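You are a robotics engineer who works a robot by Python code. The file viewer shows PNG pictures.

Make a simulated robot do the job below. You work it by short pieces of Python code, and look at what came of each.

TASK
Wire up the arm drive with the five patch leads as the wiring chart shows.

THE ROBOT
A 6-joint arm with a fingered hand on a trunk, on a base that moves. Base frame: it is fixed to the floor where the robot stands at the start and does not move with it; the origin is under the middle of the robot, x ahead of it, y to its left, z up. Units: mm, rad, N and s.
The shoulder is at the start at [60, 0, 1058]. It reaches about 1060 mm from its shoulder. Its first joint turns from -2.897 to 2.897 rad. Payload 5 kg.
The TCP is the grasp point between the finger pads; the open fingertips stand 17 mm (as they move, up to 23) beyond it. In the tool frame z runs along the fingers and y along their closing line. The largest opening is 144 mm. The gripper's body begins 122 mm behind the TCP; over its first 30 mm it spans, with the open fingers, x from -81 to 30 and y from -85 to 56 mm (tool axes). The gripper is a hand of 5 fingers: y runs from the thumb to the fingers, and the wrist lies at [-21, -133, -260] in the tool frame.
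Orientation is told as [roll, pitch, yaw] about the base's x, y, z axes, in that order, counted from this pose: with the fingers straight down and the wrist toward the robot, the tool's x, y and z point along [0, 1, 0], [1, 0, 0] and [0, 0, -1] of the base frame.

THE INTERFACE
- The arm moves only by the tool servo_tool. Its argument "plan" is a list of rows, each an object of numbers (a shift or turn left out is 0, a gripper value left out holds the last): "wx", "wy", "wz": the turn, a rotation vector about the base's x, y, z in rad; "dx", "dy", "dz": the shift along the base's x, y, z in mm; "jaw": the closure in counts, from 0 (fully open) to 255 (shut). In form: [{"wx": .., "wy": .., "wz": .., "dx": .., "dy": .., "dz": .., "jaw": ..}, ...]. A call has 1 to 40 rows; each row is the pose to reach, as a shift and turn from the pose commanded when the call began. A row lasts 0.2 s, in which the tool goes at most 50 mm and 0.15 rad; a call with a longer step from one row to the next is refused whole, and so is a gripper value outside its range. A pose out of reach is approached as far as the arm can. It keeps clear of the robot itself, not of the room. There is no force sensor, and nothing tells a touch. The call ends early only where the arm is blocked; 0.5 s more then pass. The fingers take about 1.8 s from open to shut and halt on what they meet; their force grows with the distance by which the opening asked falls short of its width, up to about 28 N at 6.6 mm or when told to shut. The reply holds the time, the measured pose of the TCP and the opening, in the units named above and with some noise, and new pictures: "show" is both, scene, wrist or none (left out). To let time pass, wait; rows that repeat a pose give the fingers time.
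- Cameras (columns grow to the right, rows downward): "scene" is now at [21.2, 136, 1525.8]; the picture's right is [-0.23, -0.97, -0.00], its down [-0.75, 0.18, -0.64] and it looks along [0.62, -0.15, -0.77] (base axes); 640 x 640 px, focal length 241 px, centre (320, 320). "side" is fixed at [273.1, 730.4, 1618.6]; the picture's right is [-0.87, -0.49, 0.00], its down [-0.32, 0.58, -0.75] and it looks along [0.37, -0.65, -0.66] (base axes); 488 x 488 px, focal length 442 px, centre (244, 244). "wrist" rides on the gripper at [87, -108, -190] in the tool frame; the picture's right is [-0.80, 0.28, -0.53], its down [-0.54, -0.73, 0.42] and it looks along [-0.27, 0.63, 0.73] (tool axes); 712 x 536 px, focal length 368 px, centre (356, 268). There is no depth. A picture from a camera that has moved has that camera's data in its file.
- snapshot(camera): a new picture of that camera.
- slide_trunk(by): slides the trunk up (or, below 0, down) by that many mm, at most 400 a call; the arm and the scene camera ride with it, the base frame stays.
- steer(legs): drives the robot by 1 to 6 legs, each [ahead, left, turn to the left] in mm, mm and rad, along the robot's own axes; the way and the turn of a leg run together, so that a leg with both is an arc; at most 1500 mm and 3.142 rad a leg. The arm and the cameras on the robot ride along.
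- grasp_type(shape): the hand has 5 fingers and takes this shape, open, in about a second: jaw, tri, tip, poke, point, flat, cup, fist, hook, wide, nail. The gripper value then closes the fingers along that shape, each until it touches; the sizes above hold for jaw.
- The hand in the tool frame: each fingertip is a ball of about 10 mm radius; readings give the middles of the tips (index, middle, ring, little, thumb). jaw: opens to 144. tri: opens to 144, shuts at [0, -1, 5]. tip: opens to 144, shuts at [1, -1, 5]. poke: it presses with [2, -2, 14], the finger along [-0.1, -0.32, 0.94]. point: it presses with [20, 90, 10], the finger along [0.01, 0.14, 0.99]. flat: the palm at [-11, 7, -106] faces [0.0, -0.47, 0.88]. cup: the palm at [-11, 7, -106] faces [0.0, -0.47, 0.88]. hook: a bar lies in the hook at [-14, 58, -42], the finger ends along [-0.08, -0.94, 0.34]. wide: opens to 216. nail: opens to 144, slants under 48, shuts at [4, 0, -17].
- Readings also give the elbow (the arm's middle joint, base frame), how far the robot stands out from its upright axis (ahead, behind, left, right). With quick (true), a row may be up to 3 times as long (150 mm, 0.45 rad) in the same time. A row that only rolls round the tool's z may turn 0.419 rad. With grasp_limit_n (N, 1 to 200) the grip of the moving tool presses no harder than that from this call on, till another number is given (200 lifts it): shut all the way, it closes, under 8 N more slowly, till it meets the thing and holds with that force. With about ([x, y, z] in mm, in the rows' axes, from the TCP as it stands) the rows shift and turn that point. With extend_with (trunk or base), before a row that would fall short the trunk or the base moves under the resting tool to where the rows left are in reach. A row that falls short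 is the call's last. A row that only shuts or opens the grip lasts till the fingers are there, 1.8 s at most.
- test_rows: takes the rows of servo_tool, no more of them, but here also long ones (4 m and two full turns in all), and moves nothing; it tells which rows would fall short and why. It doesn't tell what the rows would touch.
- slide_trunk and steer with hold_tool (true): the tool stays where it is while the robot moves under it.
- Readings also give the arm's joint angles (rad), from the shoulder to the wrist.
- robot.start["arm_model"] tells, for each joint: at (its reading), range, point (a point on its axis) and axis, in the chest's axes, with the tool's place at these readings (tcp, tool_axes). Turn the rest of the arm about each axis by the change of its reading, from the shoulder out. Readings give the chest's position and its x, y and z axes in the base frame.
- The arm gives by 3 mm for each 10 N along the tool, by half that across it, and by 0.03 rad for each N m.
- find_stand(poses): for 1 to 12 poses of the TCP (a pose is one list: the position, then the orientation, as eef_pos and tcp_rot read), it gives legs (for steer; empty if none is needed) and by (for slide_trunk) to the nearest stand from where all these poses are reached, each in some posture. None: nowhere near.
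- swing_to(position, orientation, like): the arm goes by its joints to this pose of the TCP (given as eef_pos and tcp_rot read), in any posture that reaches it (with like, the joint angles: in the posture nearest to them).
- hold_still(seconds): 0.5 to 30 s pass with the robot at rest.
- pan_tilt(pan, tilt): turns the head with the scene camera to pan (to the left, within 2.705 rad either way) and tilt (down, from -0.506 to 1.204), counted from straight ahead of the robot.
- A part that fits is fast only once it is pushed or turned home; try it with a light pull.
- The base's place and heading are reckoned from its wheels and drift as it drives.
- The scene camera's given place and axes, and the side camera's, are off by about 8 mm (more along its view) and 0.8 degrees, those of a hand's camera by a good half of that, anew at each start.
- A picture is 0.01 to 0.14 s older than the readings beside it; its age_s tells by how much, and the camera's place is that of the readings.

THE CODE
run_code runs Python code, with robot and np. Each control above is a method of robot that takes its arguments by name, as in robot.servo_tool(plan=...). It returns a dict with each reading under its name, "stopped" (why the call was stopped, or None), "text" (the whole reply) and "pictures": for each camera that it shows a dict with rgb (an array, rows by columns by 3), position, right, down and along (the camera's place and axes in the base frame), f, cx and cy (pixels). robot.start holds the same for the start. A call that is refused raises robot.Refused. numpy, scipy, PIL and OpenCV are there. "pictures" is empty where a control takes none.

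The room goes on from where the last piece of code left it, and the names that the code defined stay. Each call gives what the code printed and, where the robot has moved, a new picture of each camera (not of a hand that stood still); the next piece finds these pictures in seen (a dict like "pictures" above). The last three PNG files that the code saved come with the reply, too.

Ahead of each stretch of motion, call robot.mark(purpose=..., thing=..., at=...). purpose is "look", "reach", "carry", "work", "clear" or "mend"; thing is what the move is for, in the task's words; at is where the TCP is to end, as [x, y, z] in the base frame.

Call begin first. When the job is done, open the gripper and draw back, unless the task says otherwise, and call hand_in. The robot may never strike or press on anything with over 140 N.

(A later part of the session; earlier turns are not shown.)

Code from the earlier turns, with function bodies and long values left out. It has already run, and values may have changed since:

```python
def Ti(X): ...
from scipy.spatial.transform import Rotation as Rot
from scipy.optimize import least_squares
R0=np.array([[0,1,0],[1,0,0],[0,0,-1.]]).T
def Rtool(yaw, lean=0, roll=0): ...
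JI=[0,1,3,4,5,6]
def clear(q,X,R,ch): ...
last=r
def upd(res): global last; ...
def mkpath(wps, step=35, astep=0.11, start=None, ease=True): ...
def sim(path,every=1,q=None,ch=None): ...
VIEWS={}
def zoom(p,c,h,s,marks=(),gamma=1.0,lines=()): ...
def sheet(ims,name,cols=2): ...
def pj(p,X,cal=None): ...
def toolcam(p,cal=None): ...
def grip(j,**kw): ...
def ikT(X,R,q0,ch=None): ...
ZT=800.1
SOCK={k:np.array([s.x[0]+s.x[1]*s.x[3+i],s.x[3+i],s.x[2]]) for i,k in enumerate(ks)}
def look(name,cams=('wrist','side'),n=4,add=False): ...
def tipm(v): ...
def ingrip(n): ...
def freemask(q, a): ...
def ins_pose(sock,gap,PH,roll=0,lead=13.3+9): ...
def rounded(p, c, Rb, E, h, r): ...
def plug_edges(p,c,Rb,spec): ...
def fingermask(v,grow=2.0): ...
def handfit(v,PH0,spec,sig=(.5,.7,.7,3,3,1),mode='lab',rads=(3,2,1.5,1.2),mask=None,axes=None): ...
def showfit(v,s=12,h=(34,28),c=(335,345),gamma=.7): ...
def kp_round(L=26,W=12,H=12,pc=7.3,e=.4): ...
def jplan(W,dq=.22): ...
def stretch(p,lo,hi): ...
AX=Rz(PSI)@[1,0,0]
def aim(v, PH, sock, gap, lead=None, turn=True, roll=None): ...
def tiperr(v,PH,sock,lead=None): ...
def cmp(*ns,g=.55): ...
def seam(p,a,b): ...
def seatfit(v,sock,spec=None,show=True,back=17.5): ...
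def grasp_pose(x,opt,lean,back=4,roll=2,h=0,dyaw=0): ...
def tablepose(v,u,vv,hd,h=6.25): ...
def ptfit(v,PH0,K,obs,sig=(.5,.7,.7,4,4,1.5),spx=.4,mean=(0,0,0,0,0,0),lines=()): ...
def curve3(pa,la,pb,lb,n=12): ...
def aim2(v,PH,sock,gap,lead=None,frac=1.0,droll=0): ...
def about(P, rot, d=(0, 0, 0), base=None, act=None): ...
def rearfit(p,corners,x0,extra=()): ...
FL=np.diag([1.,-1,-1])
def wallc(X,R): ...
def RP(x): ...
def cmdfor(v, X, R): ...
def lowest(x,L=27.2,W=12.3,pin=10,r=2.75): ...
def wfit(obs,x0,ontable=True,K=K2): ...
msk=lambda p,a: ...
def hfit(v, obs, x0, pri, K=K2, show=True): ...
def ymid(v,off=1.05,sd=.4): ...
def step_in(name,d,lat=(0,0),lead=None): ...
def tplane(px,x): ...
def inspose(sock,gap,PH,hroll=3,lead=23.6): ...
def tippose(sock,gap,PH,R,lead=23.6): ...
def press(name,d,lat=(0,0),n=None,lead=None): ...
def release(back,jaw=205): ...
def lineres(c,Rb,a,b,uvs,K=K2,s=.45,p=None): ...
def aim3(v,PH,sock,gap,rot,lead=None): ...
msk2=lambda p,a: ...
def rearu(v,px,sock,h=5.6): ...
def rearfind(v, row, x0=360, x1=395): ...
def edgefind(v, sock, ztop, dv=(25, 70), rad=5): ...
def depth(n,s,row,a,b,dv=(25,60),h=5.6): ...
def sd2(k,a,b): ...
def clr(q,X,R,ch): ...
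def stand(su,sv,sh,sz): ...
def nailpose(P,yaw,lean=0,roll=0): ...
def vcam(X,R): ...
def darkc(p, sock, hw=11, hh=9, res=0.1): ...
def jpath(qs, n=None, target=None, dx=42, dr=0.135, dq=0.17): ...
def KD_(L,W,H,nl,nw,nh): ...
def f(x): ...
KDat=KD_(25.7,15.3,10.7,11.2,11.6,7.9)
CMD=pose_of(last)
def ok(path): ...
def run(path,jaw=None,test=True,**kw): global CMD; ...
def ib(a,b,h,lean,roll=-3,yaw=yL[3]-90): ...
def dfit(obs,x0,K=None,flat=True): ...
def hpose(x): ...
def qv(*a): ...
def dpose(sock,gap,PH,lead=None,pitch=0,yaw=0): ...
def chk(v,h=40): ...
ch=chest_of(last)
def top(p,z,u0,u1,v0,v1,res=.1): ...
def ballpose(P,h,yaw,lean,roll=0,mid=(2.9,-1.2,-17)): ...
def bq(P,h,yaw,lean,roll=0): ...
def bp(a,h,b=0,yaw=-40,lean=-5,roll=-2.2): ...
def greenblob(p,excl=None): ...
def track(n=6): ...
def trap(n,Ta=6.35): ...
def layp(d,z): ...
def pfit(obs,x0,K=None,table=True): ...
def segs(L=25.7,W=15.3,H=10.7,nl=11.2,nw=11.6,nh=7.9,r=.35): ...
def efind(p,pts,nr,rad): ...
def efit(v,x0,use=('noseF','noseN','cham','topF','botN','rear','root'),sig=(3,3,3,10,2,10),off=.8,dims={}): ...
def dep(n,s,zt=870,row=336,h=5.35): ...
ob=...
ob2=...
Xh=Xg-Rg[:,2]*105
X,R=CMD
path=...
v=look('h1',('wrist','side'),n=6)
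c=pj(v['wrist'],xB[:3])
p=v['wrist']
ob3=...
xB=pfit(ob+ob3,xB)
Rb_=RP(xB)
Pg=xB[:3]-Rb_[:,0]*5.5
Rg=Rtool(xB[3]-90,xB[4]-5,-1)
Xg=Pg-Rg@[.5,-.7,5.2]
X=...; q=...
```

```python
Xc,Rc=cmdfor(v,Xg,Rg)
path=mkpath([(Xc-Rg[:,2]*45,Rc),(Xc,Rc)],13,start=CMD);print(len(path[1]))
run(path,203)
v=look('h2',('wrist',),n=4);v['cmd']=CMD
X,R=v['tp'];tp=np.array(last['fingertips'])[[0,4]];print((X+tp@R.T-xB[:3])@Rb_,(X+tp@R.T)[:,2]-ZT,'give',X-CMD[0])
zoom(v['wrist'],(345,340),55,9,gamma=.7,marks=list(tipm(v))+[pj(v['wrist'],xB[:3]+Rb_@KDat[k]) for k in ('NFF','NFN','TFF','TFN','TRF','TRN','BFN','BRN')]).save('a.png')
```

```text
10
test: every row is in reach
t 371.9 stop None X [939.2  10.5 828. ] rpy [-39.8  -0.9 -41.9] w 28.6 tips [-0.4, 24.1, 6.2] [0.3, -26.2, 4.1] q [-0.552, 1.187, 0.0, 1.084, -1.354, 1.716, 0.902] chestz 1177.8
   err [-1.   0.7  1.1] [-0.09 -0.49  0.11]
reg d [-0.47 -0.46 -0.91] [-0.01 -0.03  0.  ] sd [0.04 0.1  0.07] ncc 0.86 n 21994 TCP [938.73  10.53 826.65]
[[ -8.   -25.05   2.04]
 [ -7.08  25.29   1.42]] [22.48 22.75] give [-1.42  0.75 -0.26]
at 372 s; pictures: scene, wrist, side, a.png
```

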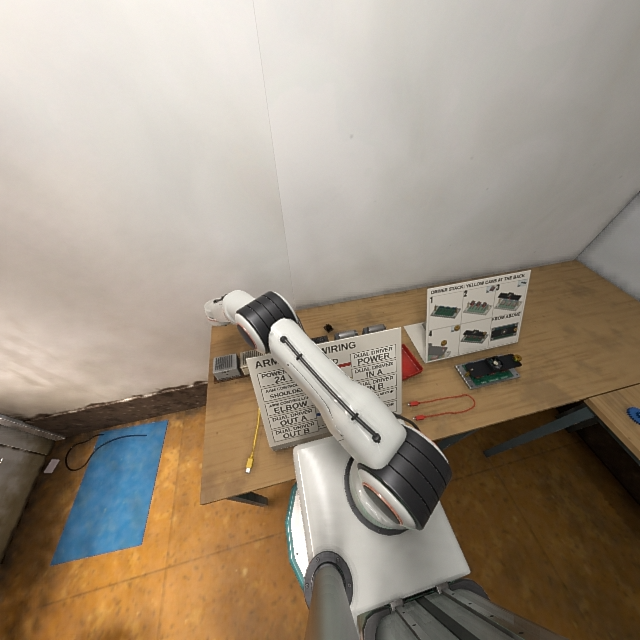

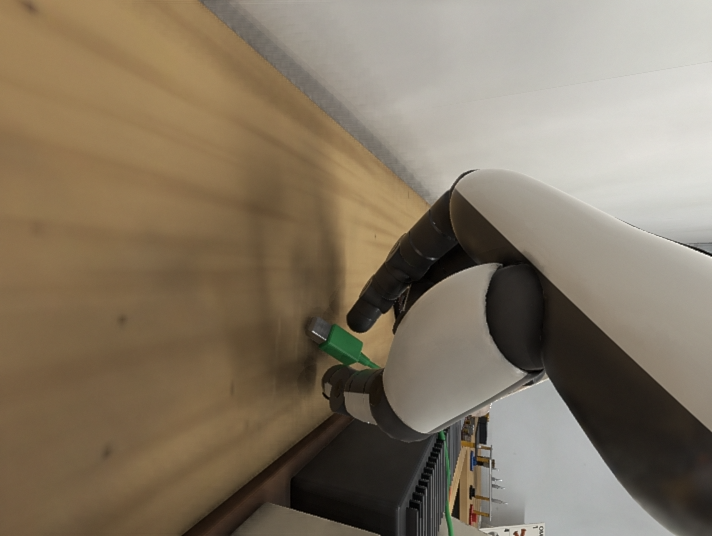

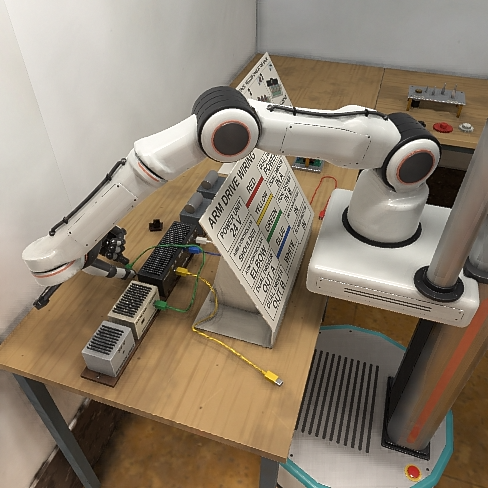

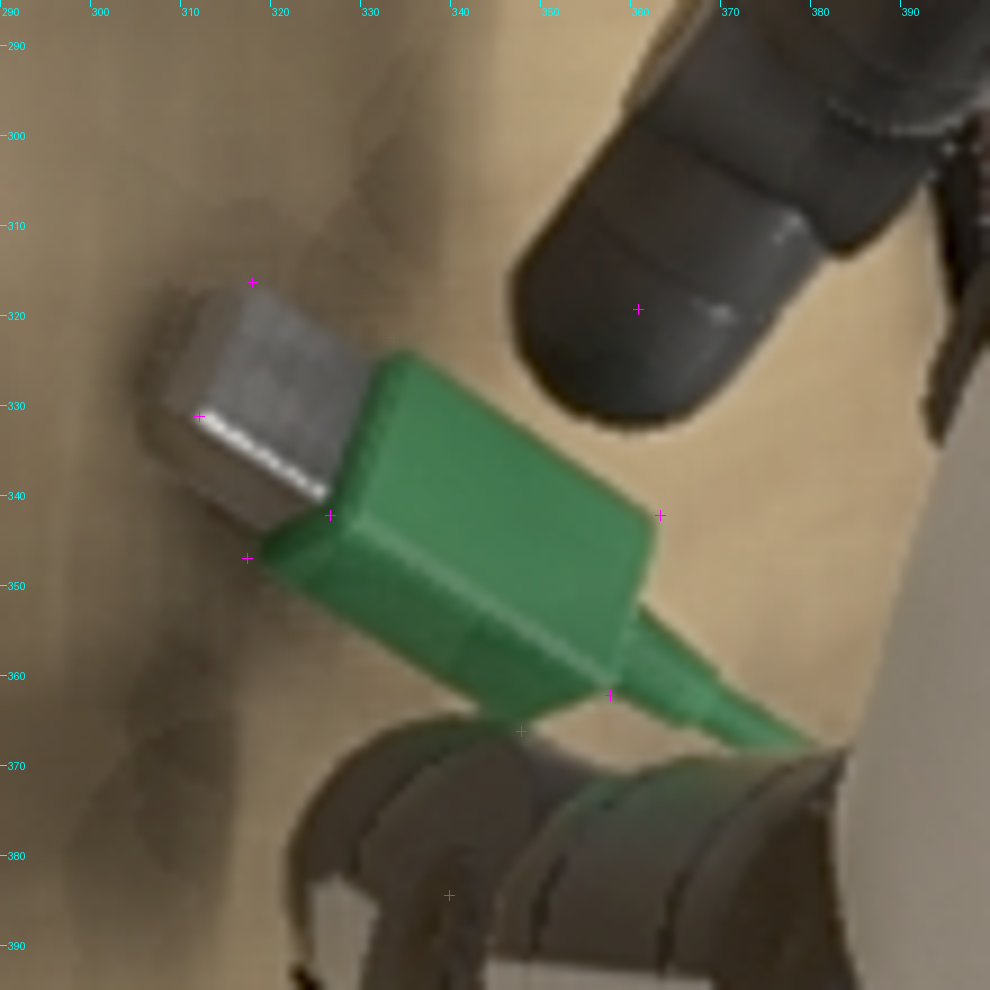

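```python
X,R=CMD;X=X+Rb_@[2.0,0,-2.0]
run((CMD,[(X,R)]),212)
grip(255,grasp_limit_n=6)
run((CMD,[CMD,CMD,CMD]),255,grasp_limit_n=200)
v=look('h3',('wrist',),n=4);v['cmd']=CMD
X,R=v['tp'];tp=np.array(last['fingertips'])[[0,4]];print((X+tp@R.T-xB[:3])@Rb_,(X+tp@R.T)[:,2]-ZT,'give',X-CMD[0])
zoom(v['wrist'],(340,345),45,11,gamma=.7,marks=list(tipm(v))+[pj(v['wrist'],xB[:3]+Rb_@KDat[k]) for k in ('NFF','NFN','TFF','TFN','TRF','TRN','BFN','BRN')]).save('a.png')
```

```text
t 372.6 stop None X [940.3  11.6 822.5] rpy [-40.   -0.9 -42.1] w 23.1 tips [0.9, 17.1, 5.3] [1.2, -19.8, 3.3] q [-0.552, 1.199, 0.0, 1.072, -1.354, 1.717, 0.901] chestz 1177.8
   err [-0.1  1.4 -1.6] [-0.22 -0.38 -0.01]
t 374.0 stop None X [940.2  11.6 822.5] rpy [-39.8  -0.9 -42.1] w 13.5 tips [0.9, 14.8, 5.7] [0.0, -17.9, 4.0] q [-0.552, 1.199, 0.0, 1.072, -1.354, 1.717, 0.901] chestz 1177.8
   err [-0.2  1.4 -1.6] [-0.09 -0.49 -0.01]
test: every row is in reach
t 374.9 stop None X [940.2  11.6 822.5] rpy [-39.8  -0.9 -42.1] w 10.5 tips [0.7, 13.9, 4.9] [-2.3, -16.1, 4.4] q [-0.552, 1.199, 0.0, 1.072, -1.354, 1.717, 0.901] chestz 1177.8
   err [-0.2  1.4 -1.6] [-0.09 -0.49 -0.01]
reg d [-0.55  0.21  0.2 ] [ 0.01 -0.01  0.  ] sd [0.05 0.1  0.07] ncc 0.86 n 21766 TCP [939.73  11.68 823.17]
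[[ -3.56 -14.82   0.72]
 [ -6.46  15.19  -0.09]] [19.11 20.89] give [-0.7   1.49 -0.95]
at 375 s; pictures: scene, wrist, side, a.png
```

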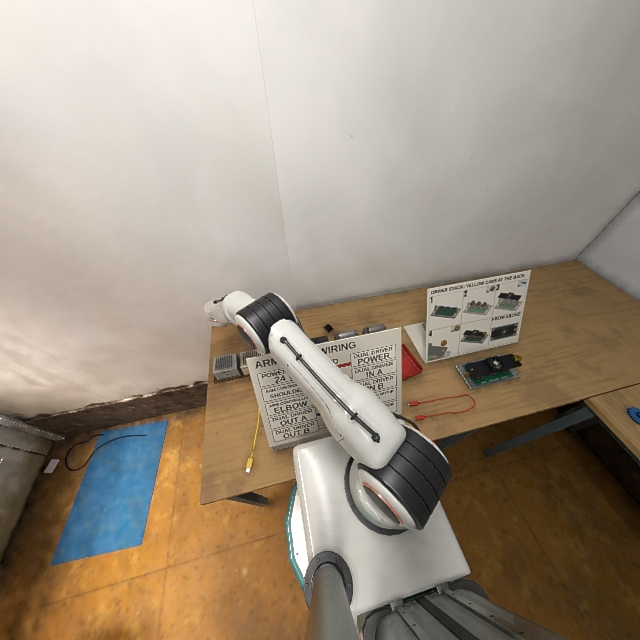

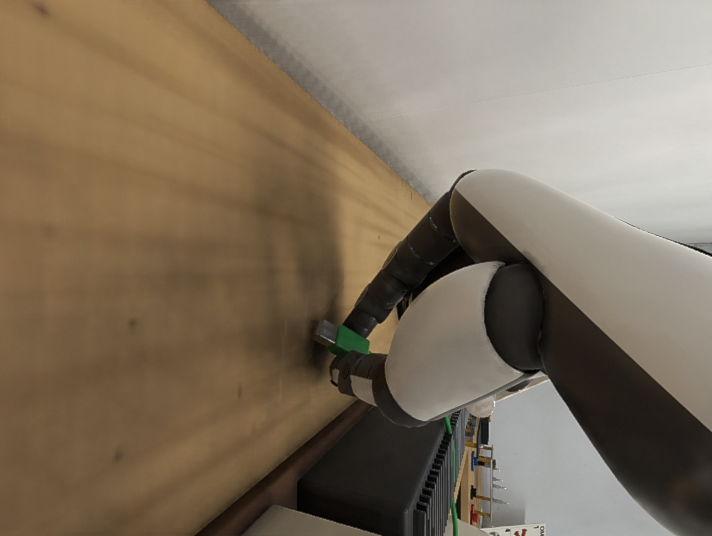

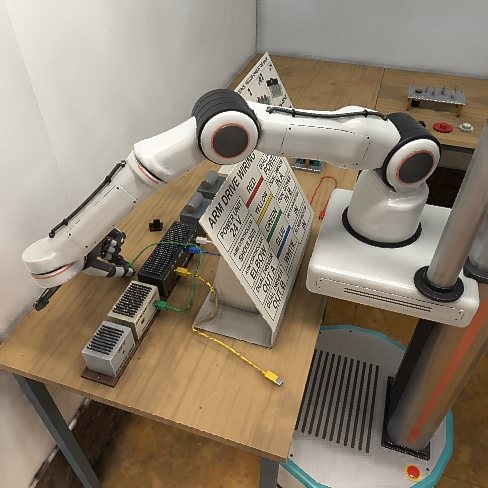

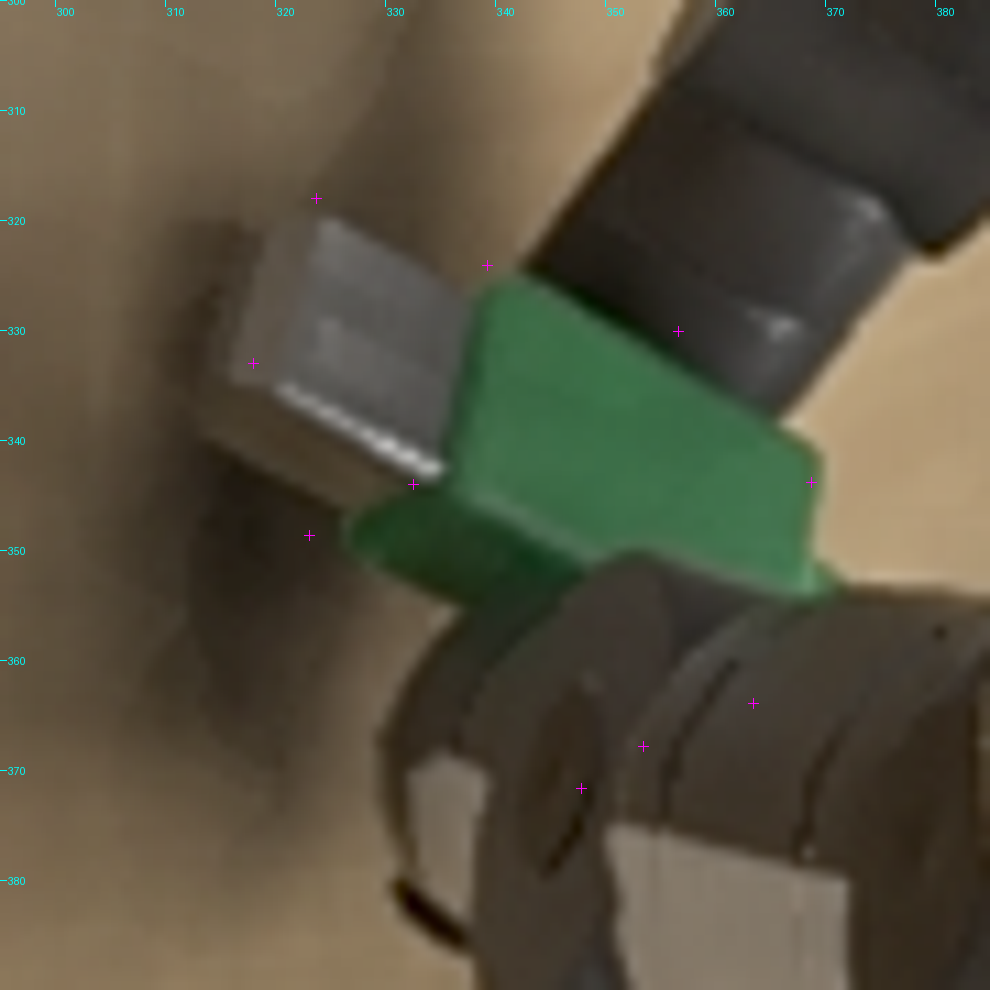

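```python
x0,l=efit(v,[4.3,-.5,5,6,5,0],use=('noseF','noseN','cham','topF','botN','rear','root'),off=.5)
PH=hpose(x0);S_=SOCK['inB'];Xi,Ri=dpose(S_,12,PH);print(Xi,Rot.from_matrix(Ri@R0.T).as_euler('xyz',degrees=True))
robot.mark(purpose='carry',thing='green lead',at=list(Ti(dpose(S_,0,PH)[0])))
X,R=CMD
path=mkpath([(X+[2,2,30],R),(np.array([915,-5,905.]),Rtool(-55,-28,-1)),(np.array([830,-35,925.]),Rtool(-80,-12,0)),(Xi+[0,0,42],Ri)],32,.1,start=CMD);sim(path,2)
print(clear(ikT(Xi,Ri,qv(-.5,.6,2,-1,1.2,2.1))[0],Xi,Ri,ch))
run(path,255)
v=look('h4',('wrist','side'),n=6);v['cmd']=CMD
x1,l=efit(v,x0,off=.5)
zoom(v['wrist'],(342,338),40,12,gamma=.7,lines=l,marks=tipm(v)).save('a.png')
```

```text
efit [ 4.37 -1.17  1.41  6.11  5.94 -0.4 ] tip [30.38 -3.96 -1.31] {'noseF': (12, 0.03, 0.18), 'noseN': (12, 0.05, 0.12), 'cham': (14, 0.17, 0.1), 'topF': (5, 0.94, 0.04), 'botN': (7, -0.42, 0.42), 'rear': (8, 0.11, 0.17), 'root': (13, -0.28, 0.18)}
[767.68 -45.09 843.85] [ -5.95  -0.23 -95.53]
0 [942.  12. 844.] [-0.55  1.16  1.08 -1.35  1.74  0.86] 0 {}
2 [938.   9. 877.] [-0.53  1.06  1.17 -1.31  1.73  0.93] 0 {'wall': (172, 157, 120)}
4 [917.  -4. 904.] [-0.5   0.89  1.36 -1.22  1.64  1.13] 0 {}
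6 [886. -18. 917.] [-0.48  0.76  1.53 -1.14  1.59  1.36] 0 {}
8 [847. -31. 924.] [-0.47  0.63  1.72 -1.05  1.51  1.61] 0 {}
10 [811. -39. 919.] [-0.48  0.56  1.85 -0.98  1.45  1.82] 0 {}
12 [781. -43. 897.] [-0.49  0.55  1.94 -0.93  1.39  2.01] 0 {'chart1': (117, 108, 218)}
13 [768. -45. 886.] [-0.5   0.55  1.98 -0.9   1.35  2.1 ] 0 {'chart1': (102, 97, 208), 'rib1': (178, 110, 232)}
{'chart1': (84, 104, 223), 'rib1': (156, 101, 222)}
test: every row is in reach
t 378.3 stop None X [767.  -43.4 885.4] rpy [ -5.8  -0.5 -95.6] w 10.5 tips [2.0, 14.6, 5.7] [1.7, -16.0, 3.4] q [-0.503, 0.552, 0.0, 1.974, -0.904, 1.363, 2.107] chestz 1178.3
   err [-0.7  1.6 -0.4] [-0.29 -0.08 -0.1 ]
reg d [ 0.34  0.82 -0.82] [-0.08  0.03  0.11] sd [0.06 0.09 0.11] ncc 0.9 n 23587 TCP [767.64 -43.19 885.07]
efit [ 6.79 -0.75 -0.65  6.8   7.62 -7.8 ] tip [32.68 -3.83 -4.13] {'noseF': (4, 1.2, 0.92), 'noseN': (11, -0.03, 0.72), 'cham': (15, 0.28, 0.55), 'topF': (2, 0.96, 0.06), 'botN': (7, 0.02, 0.37), 'rear': (8, -0.07, 0.42), 'root': (14, -0.22, 0.35)}
at 379 s; pictures: scene, wrist, side, a.png
```

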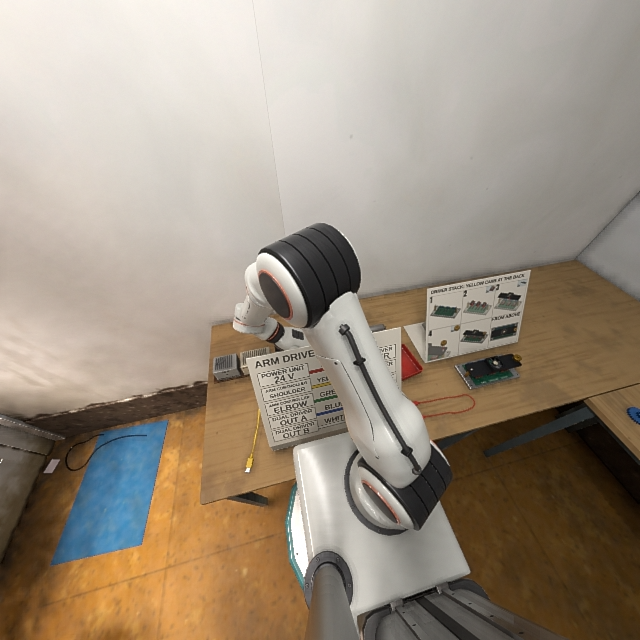

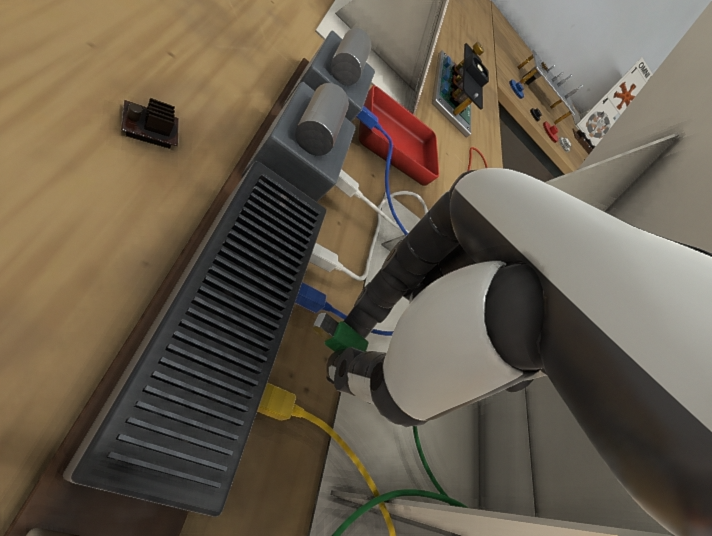

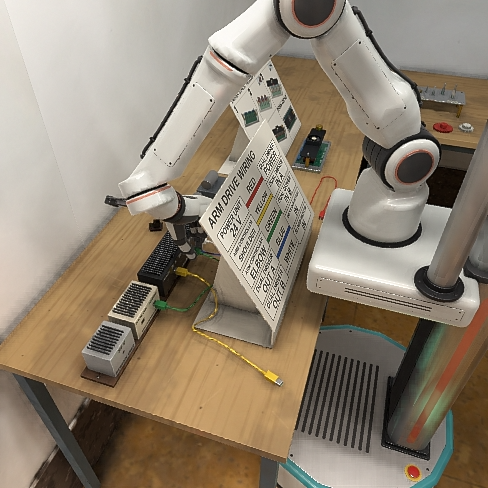

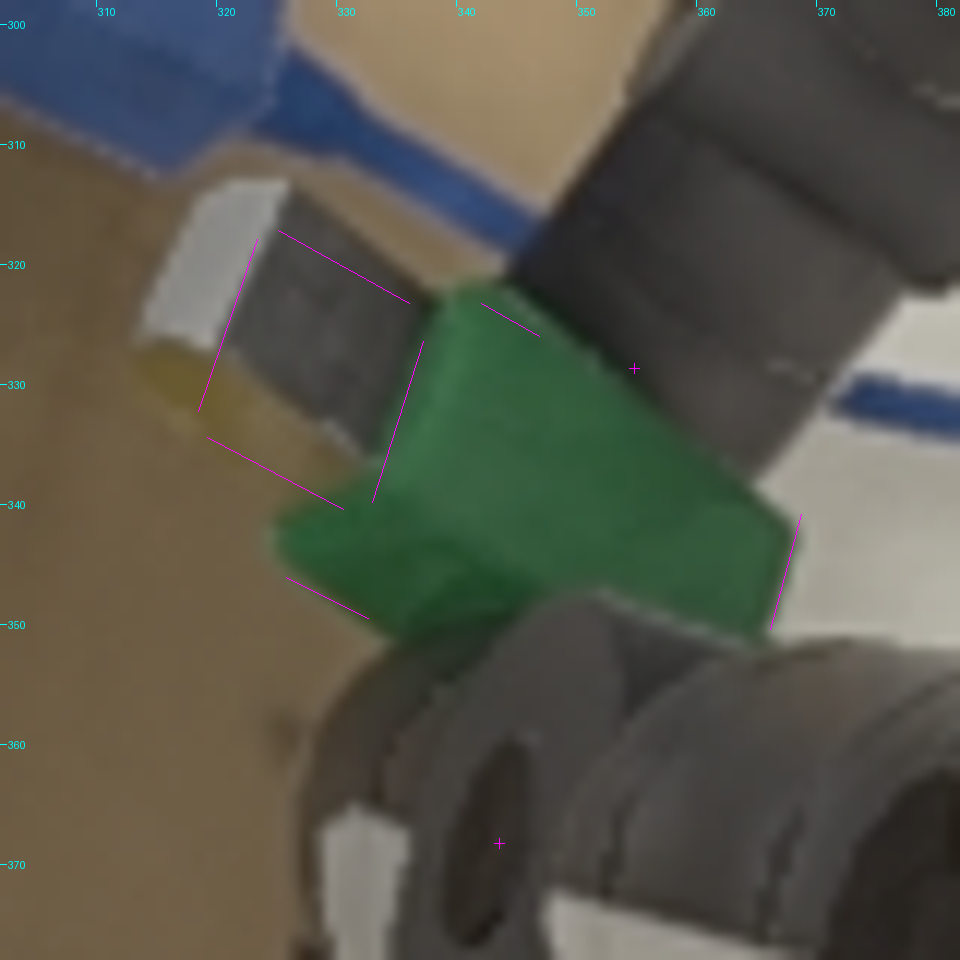

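```python
def tool_x(v,x):
    X,R=v['tp'];M=FL.T@R.T@RP(x);e=Rot.from_matrix(M).as_euler('ZYX',degrees=True);return np.r_[R.T@(x[:3]-X),e[0],-e[1],e[2]]
xt=tool_x(VIEWS['h2'],xB);print('h2 true',xt.round(2))
ALL=('noseF','noseN','cham','topF','botN','rear','root')
def emeas(v,x,use,rad,SG):
    p=toolcam(v['wrist']);c,Rb=hpose(x);ms={}
    for k in use:
        A,B=pj(p,c+np.array(SG[k])@Rb.T);l=np.linalg.norm(B-A);ms[k]=efind(p,A+np.outer(np.linspace(0,1,max(3,int(l))),B-A),np.array([B[1]-A[1],A[0]-B[0]])/l,rad)
    return ms
def efit2(v,x0,pri,use=ALL,SG=None,rads=(2.5,2,1.5),ret=False):
    SG=SG or SGD;p=toolcam(v['wrist']);x=np.array(x0,float)
    def E(x,k): c,Rb=hpose(x);return pj(p,c+np.array(SG[k])@Rb.T)
    for rad in rads:
        ms=emeas(v,x,use,rad,SG)
        def res(y,k): A,B=E(y,k);nr=np.array([B[1]-A[1],A[0]-B[0]]);return (ms[k]-A)@nr/np.linalg.norm(nr)
        s=least_squares(lambda y:np.r_[np.concatenate([res(y,k)/.45 for k in use]),pri(y)],x,loss='soft_l1');x=s.x
    c,Rb=hpose(x);tp=np.array(v['r']['fingertips']);m=(tp[0]+tp[4])/2
    print('efit',x.round(2),'sd',np.sqrt(np.diag(np.linalg.inv(s.jac.T@s.jac))).round(1),'tip',(c+Rb[:,0]*26.3).round(2),'axis-mid',(c+Rb[:,0]*(m[0]-c[0])-m).round(2),{k:(len(ms[k]),round(float(res(x,k).mean()),2)) for k in use if len(ms[k])})
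    return x,[E(x,k) for k in use]
SGD=segs(r=.15);SGD['topF']=([10.85,-7.5,5.2],[-10.5,-7.5,5.2])
for n,x0_ in (('h2',xt),('h3',[4.4,-.5,3,6,5,0])):
    x_,l_=efit2(VIEWS[n],x0_,lambda y:(y-x0_)/[9,9,9,20,20,20],use=[k for k in ALL if k!='cham'] if n=='h2' else ALL)
    X,R=VIEWS[n]['tp'];c,Rb=hpose(x_);print('   nose low',(X+R@(c+Rb@[24,0,-3.95]))[2]-ZT)
oh={k:np.array(a) for k,a in dict(NFF=(326.3,313),NFN=(319.8,327),TFF=(343,320.3),TRF=(369,341.5),BFN=(324,343)).items()}
c,Rb=hfit(v,oh,[6,0,3,0,5,0],lambda x,c,Rb:[(x[2]-3)/1,x[5]/4],K=KDat)
e=Rot.from_matrix(FL.T@Rb).as_euler('ZYX',degrees=True);x0_=np.r_[c,e[0],-e[1],e[2]]
x1,l=efit2(v,x0_,lambda y:(y-x0_)/[9,9,9,20,20,20])
sheet([zoom(v['wrist'],(342,338),36,12,gamma=.7,lines=l,marks=tipm(v)),zoom(v['side'],(190,250),24,18,gamma=.7,marks=[pj(v['side'],v['tp'][0]+v['tp'][1]@(hpose(x1)[0]+hpose(x1)[1]@KDat[k])) for k in('NFF','NFN','TRF','TRN')])],'a.png')
```

```text
h2 true [ 7.62 -1.03  6.22  0.05  4.99  3.01]
efit [ 9.23 -3.26  2.33  0.5   5.83 -0.35] sd [0.5 0.7 1.2 0.5 0.8 0.9] tip [35.39 -3.49 -0.34] axis-mid [ 0.05 -2.13 -1.88] {'noseF': (12, 0.05), 'noseN': (13, 0.01), 'topF': (30, 0.02), 'botN': (7, 0.12), 'rear': (9, 0.03), 'root': (13, -0.01)}
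   nose low 2.0547149403118965
efit [ 5.27 -2.1  -0.02  6.54  7.72 -1.06] sd [0.6 0.7 1.2 0.4 0.7 0.9] tip [31.16 -5.07 -3.55] axis-mid [ 0.09 -0.31 -3.86] {'noseF': (12, 0.21), 'noseN': (12, 0.01), 'cham': (14, 0.14), 'topF': (28, 0.13), 'botN': (7, 0.07), 'rear': (8, 0.1), 'root': (13, -0.23)}
   nose low 3.589081015117472
x [ 5.16  1.12  3.33 -2.51  8.05  0.1 ] sd [0.4 0.6 0.9 0.7 1.1 1.8] res [ 1.3 -0.6  0.6  0.9 -2.5 -0.9  1.1  0.6 -0.5 -0.   0.3  0. ] 
 axis-mid [ 0.04  1.67 -0.76] tip [30.93  2.24 -0.32]
efit [ 5.53  0.3   2.36 -2.91  7.23  5.69] sd [0.6 0.8 1.3 0.5 0.8 1.1] tip [31.58  1.62 -0.95] axis-mid [ 0.03  0.81 -1.73] {'noseF': (12, 0.24), 'noseN': (13, -0.17), 'cham': (12, 0.13), 'topF': (29, 0.21), 'botN': (7, -0.18), 'rear': (8, -0.02), 'root': (12, -0.12)}
at 379 s; pictures: a.png
```

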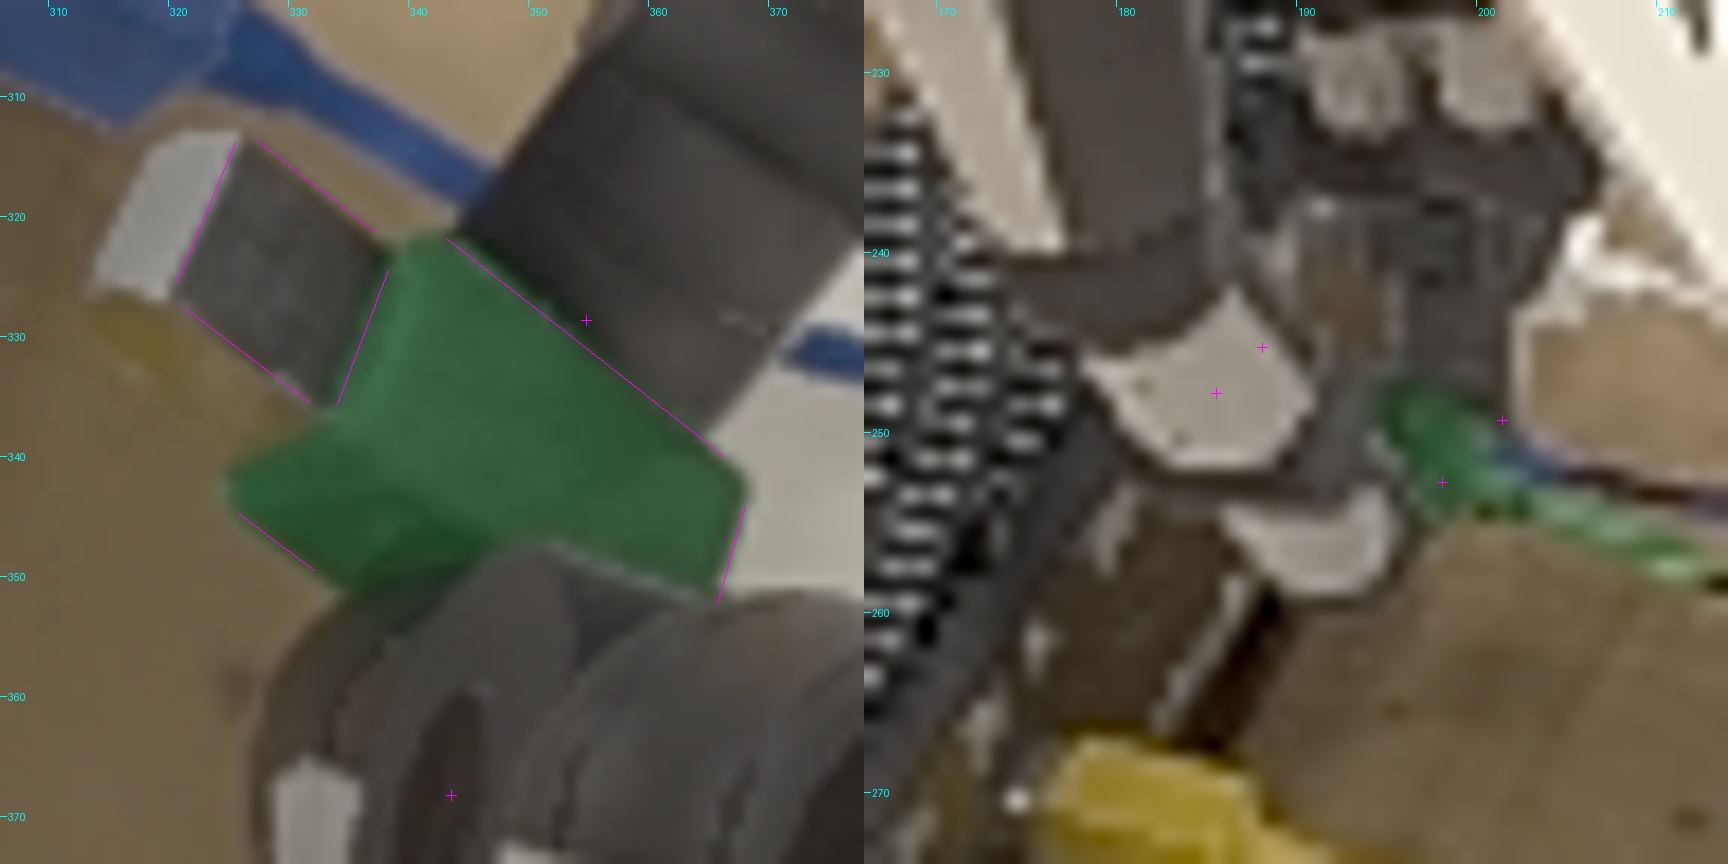

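```python
import inspect
PH=hpose([4.9,1.2,3.8,-3.2,6.5,6])
for g in (12,4):
    X,R=dpose(S_,g,PH);Xc,Rc=cmdfor(v,X,R);print(g,X.round(1),Xc.round(1),np.degrees(Rot.from_matrix(R@v['tp'][1].T).as_rotvec()).round(1))
print(v['tp'][0])
from PIL import Image
Image.fromarray(np.clip(v['wrist']['rgb'],0,255).astype(np.uint8)).save('w.png')
Image.fromarray(np.clip(v['side']['rgb'],0,255).astype(np.uint8)).resize((976,976),Image.LANCZOS).save('s.png')
```

```text
12 [767.5 -43.  846.2] [767.5 -44.9 847. ] [-5.   0.9  9.2]
4 [775.5 -42.9 846.2] [775.5 -44.8 847. ] [-5.   0.9  9.2]
[767.64 -43.19 885.07]
at 379 s; pictures: w.png, s.png
```

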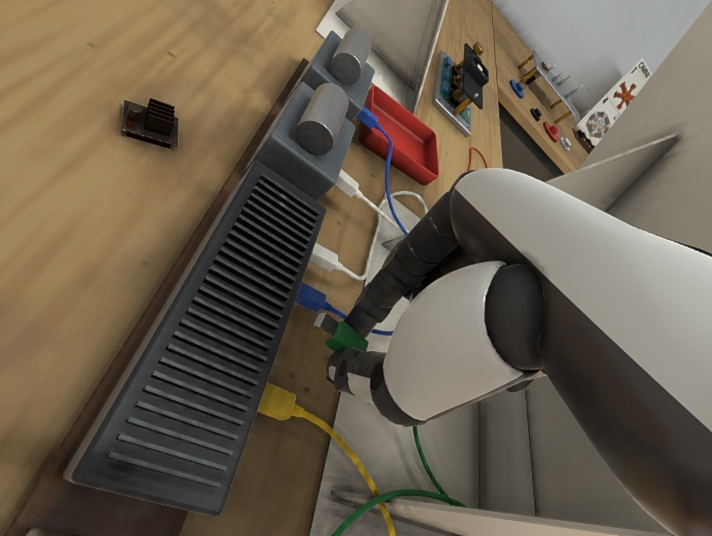

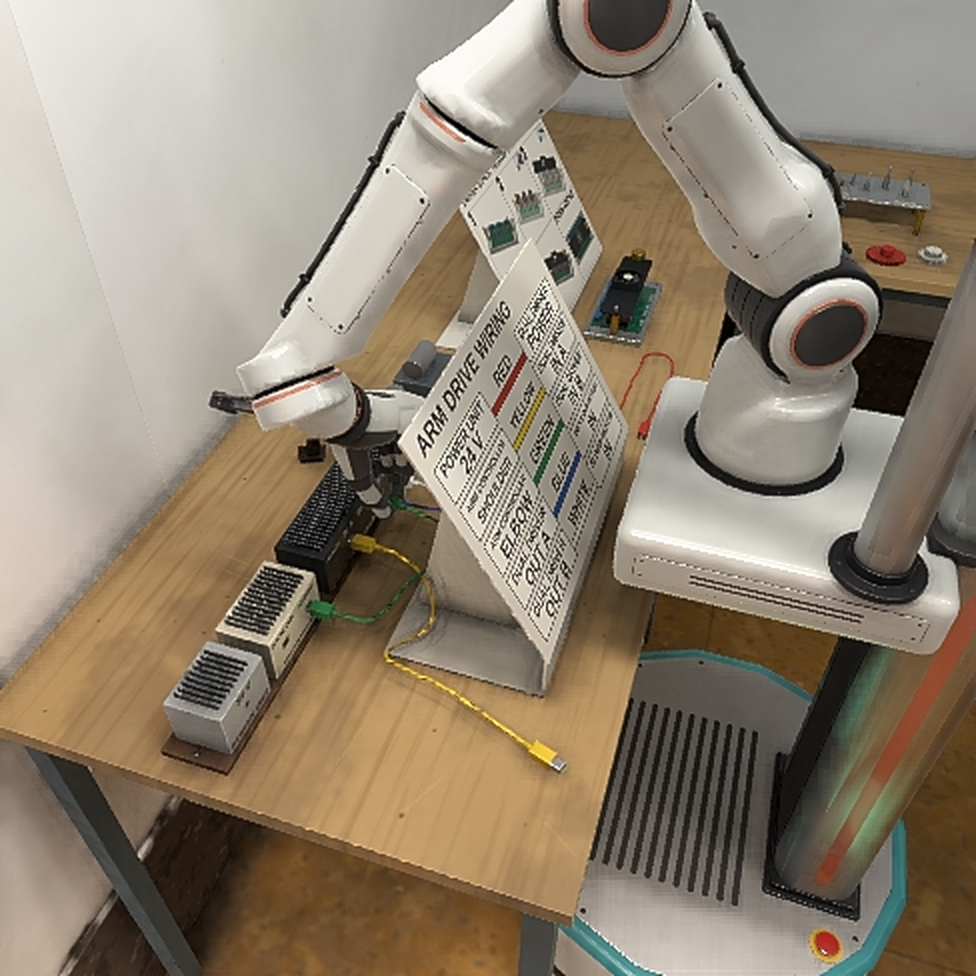

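```python
X,R=dpose(S_,5,PH);Xc,Rc=cmdfor(v,X,R)
robot.mark(purpose='carry',thing='green lead plug to DRIVER IN B',at=list(map(float,Ti(Xc))))
path=mkpath([(Xc+[-4,0,12],Rc),(Xc,Rc)],step=12,astep=.05,start=CMD)
print(len(path[1]));sim(path,every=3)
run(path)
v=look('h5',n=6);v['cmd']=CMD
print(tiperr(v,PH,S_))
x2,L=efit(v,[4.9,1.2,3.8,-3.2,6.5,6])
x3,L3=efit2(v,x2,lambda y:(y-x2)/np.array([6,6,6,20,20,20]))
sheet([zoom(v['wrist'],(335,330),40,11,gamma=.6,lines=L),zoom(v['wrist'],(335,330),40,11,gamma=.6)],'a.png')
```

```text
6
0 [768. -45. 883.] [-0.51  0.56  1.98 -0.92  1.35  2.1 ] 0 {'chart1': (98, 96, 207), 'rib1': (175, 108, 229)}
3 [770. -45. 862.] [-0.55  0.63  1.97 -1.01  1.34  2.12] 0 {'chart1': (74, 89, 209), 'rib1': (157, 99, 218)}
5 [775. -45. 847.] [-0.55  0.67  1.95 -1.02  1.32  2.14] 0 {'chart1': (71, 94, 219), 'rib1': (152, 99, 217)}
test: every row is in reach
t 380.3 stop None X [775.4 -44.  847.3] rpy [ -6.9  -5.5 -86.2] w 10.5 tips [2.0, 14.6, 5.7] [1.7, -16.0, 3.4] q [-0.555, 0.67, 0.0, 1.948, -1.026, 1.326, 2.133] chestz 1178.3
   err [0.9 0.9 0.3] [-0.29  0.1   0.1 ]
reg d [-0.85  0.6  -0.8 ] [-0.06 -0.05  0.05] sd [0.05 0.09 0.13] ncc 0.93 n 22804 TCP [774.54 -43.79 846.64]
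[-4.92 -0.83  0.44]
efit [ 4.95  0.26  3.46 -2.83 10.69  2.58] tip [30.76  1.54 -1.42] {'noseF': (12, 0.17, 0.21), 'noseN': (12, -0.01, 0.38), 'cham': (13, 0.22, 0.11), 'topF': (5, 1.3, 0.02), 'botN': (7, -0.16, 0.04), 'rear': (8, 0.01, 0.23), 'root': (12, -0.55, 0.54)}
efit [ 5.5   0.47  2.57 -0.18 11.79  1.61] sd [0.6 0.8 1.4 0.5 0.7 1. ] tip [31.24  0.55 -2.81] axis-mid [ 0.08  1.16 -1.24] {'noseF': (12, 0.36), 'noseN': (12, -0.07), 'cham': (13, 0.19), 'topF': (28, 0.2), 'botN': (7, -0.2), 'rear': (8, -0.03), 'root': (12, -0.52)}
at 380 s; pictures: scene, wrist, side, a.png
```

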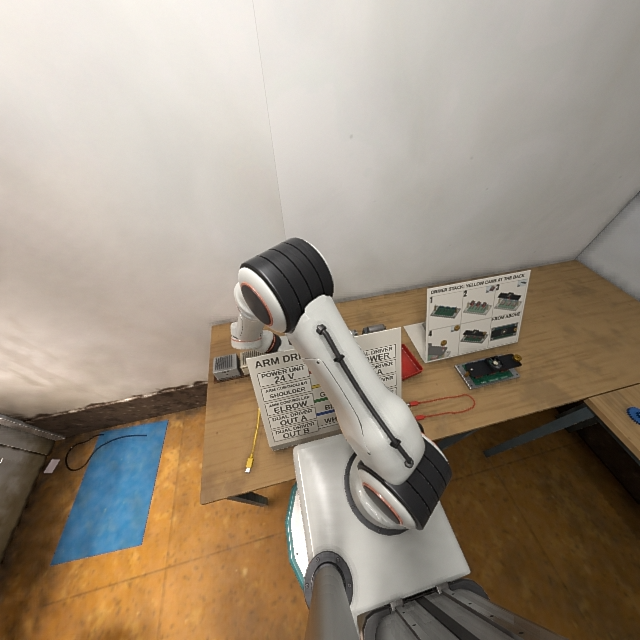

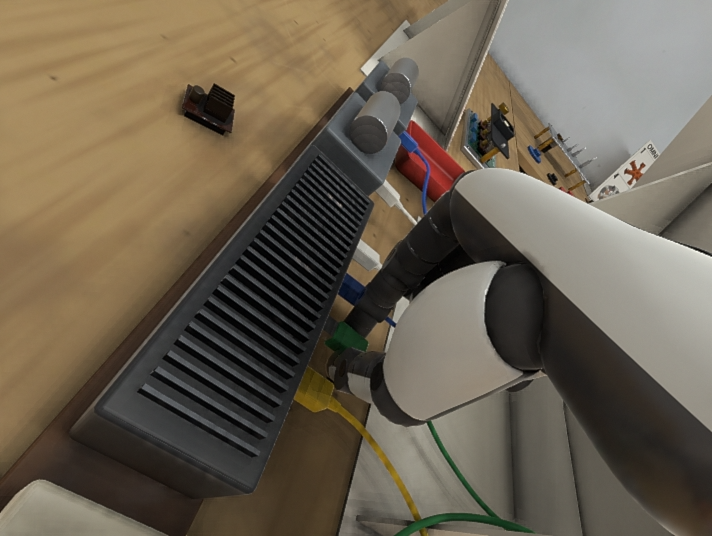

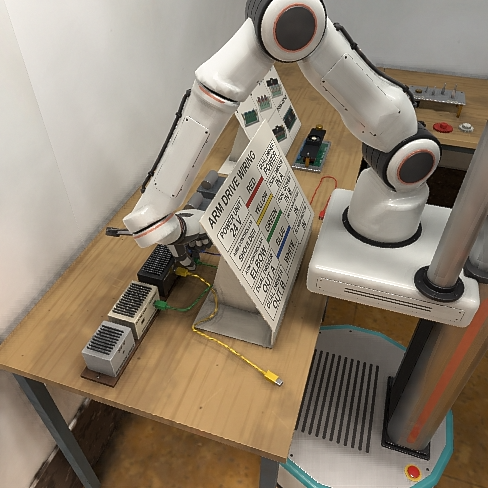

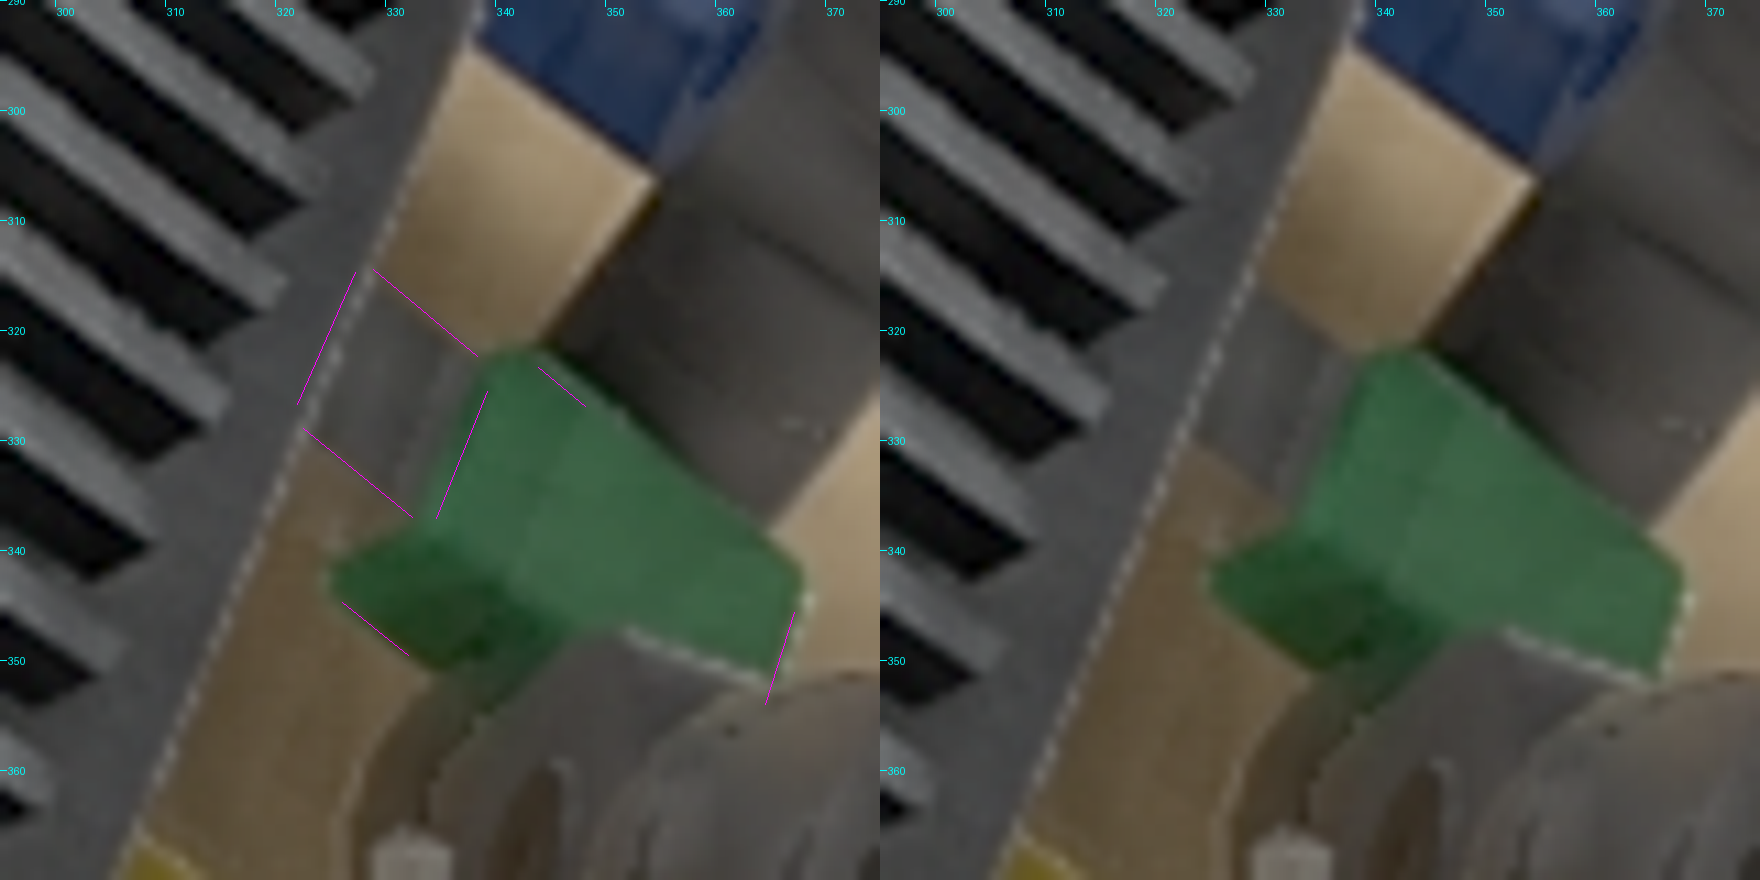

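```python
U2=('noseF','noseN','topF','botN','rear','root')
pr=lambda y:(y-x1)/np.array([6,6,6,20,20,20])
xa,La=efit2(VIEWS['h4'],x1,pr,use=U2)
xb,Lb=efit2(VIEWS['h5'],x1,pr,use=U2)
print(ALL,SGD)
sheet([zoom(VIEWS['h4']['wrist'],(342,333),32,13,gamma=.6,lines=La),zoom(VIEWS['h5']['wrist'],(342,333),32,13,gamma=.6,lines=La)],'a.png')
```

```text
efit [ 6.1  -0.4   1.15 -2.86  7.29  6.33] sd [0.6 0.8 1.3 0.6 0.9 1.1] tip [32.16  0.9  -2.19] axis-mid [ 0.04  0.09 -2.86] {'noseF': (12, 0.2), 'noseN': (13, -0.1), 'topF': (29, 0.17), 'botN': (7, -0.06), 'rear': (8, -0.04), 'root': (11, 0.02)}
efit [ 6.57 -0.47  0.89 -2.24  8.4   3.3 ] sd [0.6 0.8 1.4 0.5 0.8 1. ] tip [32.57  0.55 -2.95] axis-mid [ 0.05  0.05 -2.97] {'noseF': (12, 0.27), 'noseN': (13, -0.02), 'topF': (29, 0.13), 'botN': (7, 0.04), 'rear': (8, -0.06), 'root': (12, 0.0)}
('noseF', 'noseN', 'cham', 'topF', 'botN', 'rear', 'root') {'noseF': ([14.35, -5.8, 3.95], [23.049999999999997, -5.8, 3.95]), 'noseN': ([14.35, 5.8, 3.95], [23.049999999999997, 5.8, 3.95]), 'cham': ([24.049999999999997, -4.8, 3.95], [24.049999999999997, 4.8, 3.95]), 'topF': ([10.85, -7.5, 5.2], [-10.5, -7.5, 5.2]), 'botN': ([11.35, 7.5, -5.199999999999999], [5.85, 7.5, -5.199999999999999]), 'rear': ([-12.7, -5.65, 5.199999999999999], [-12.7, 1, 5.199999999999999]), 'root': ([12.85, -4.3, 3.95], [12.85, 4.8, 3.95]), 'front': ([12.7, 7.5, -3.8499999999999996], [12.7, 7.5, 0.34999999999999964])}
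at 380 s; pictures: a.png
```

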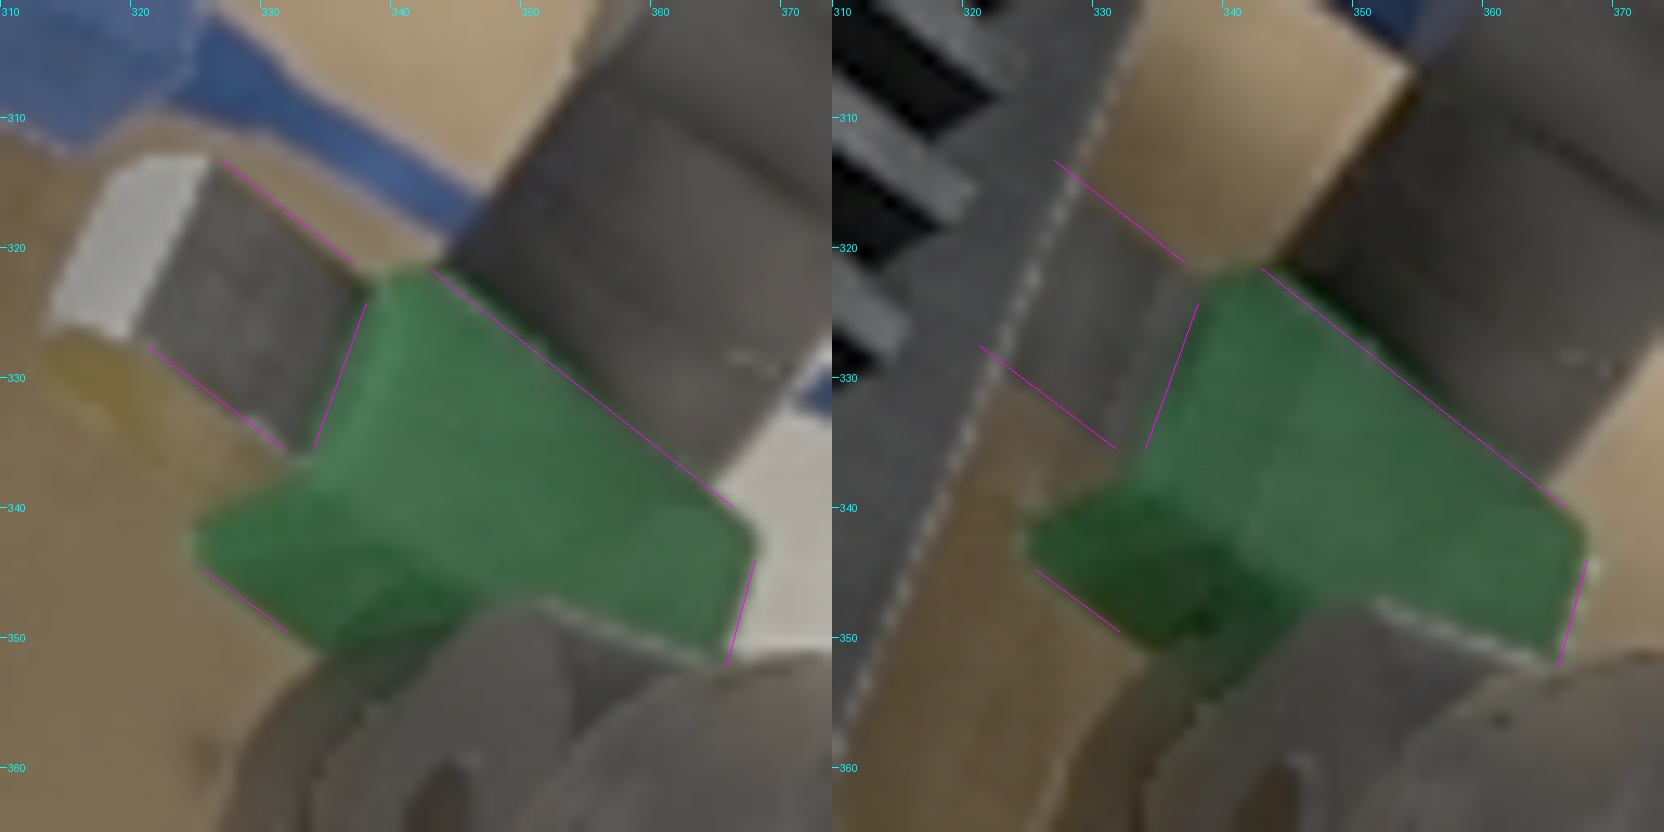

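```python
robot.mark(purpose='work',thing='green lead plug into DRIVER IN B',at=list(map(float,Ti(CMD[0]+AX*19))))
print('give before',(v['tp'][0]-CMD[0]).round(2))
v=press('h6',8.2,(0.5,-0.8))
xb,Lb=efit2(v,xb,pr,use=('topF','botN','rear','root'))
sheet([zoom(VIEWS['h5']['wrist'],(342,333),40,11,gamma=.6,lines=La),zoom(v['wrist'],(342,333),40,11,gamma=.6,lines=La)],'a.png')
```

```text
give before [ 0.04  1.05 -0.34]
test: every row is in reach
t 381.9 stop None X [782.9 -43.5 845.1] rpy [ -6.8  -5.4 -86.1] w 10.1 tips [2.0, 14.6, 5.7] [0.1, -15.4, 4.9] q [-0.548, 0.686, 0.0, 1.922, -1.03, 1.333, 2.119] chestz 1178.3
   err [ 0.2  0.8 -1.1] [-0.22 -0.01  0.17]
reg d [-0.77  0.71 -0.15] [-0.07 -0.05 -0.  ] sd [0.05 0.09 0.14] ncc 0.93 n 23740 TCP [782.27 -42.83 845.62]
>> h6 tip [ 2.8   0.13 -0.6 ] give [-0.44  1.43 -0.56] [-0.34  0.08  0.15]
efit [ 7.54 -2.4  -2.54  1.36 14.23 -3.91] sd [1.1 1.3 2.2 1.1 1.3 3.6] tip [33.03 -3.01 -9.01] axis-mid [ 0.2  -1.85 -6.25] {'topF': (28, -0.0), 'botN': (6, 0.06), 'rear': (8, -0.11), 'root': (13, 0.0)}
at 382 s; pictures: scene, wrist, side, a.png
```

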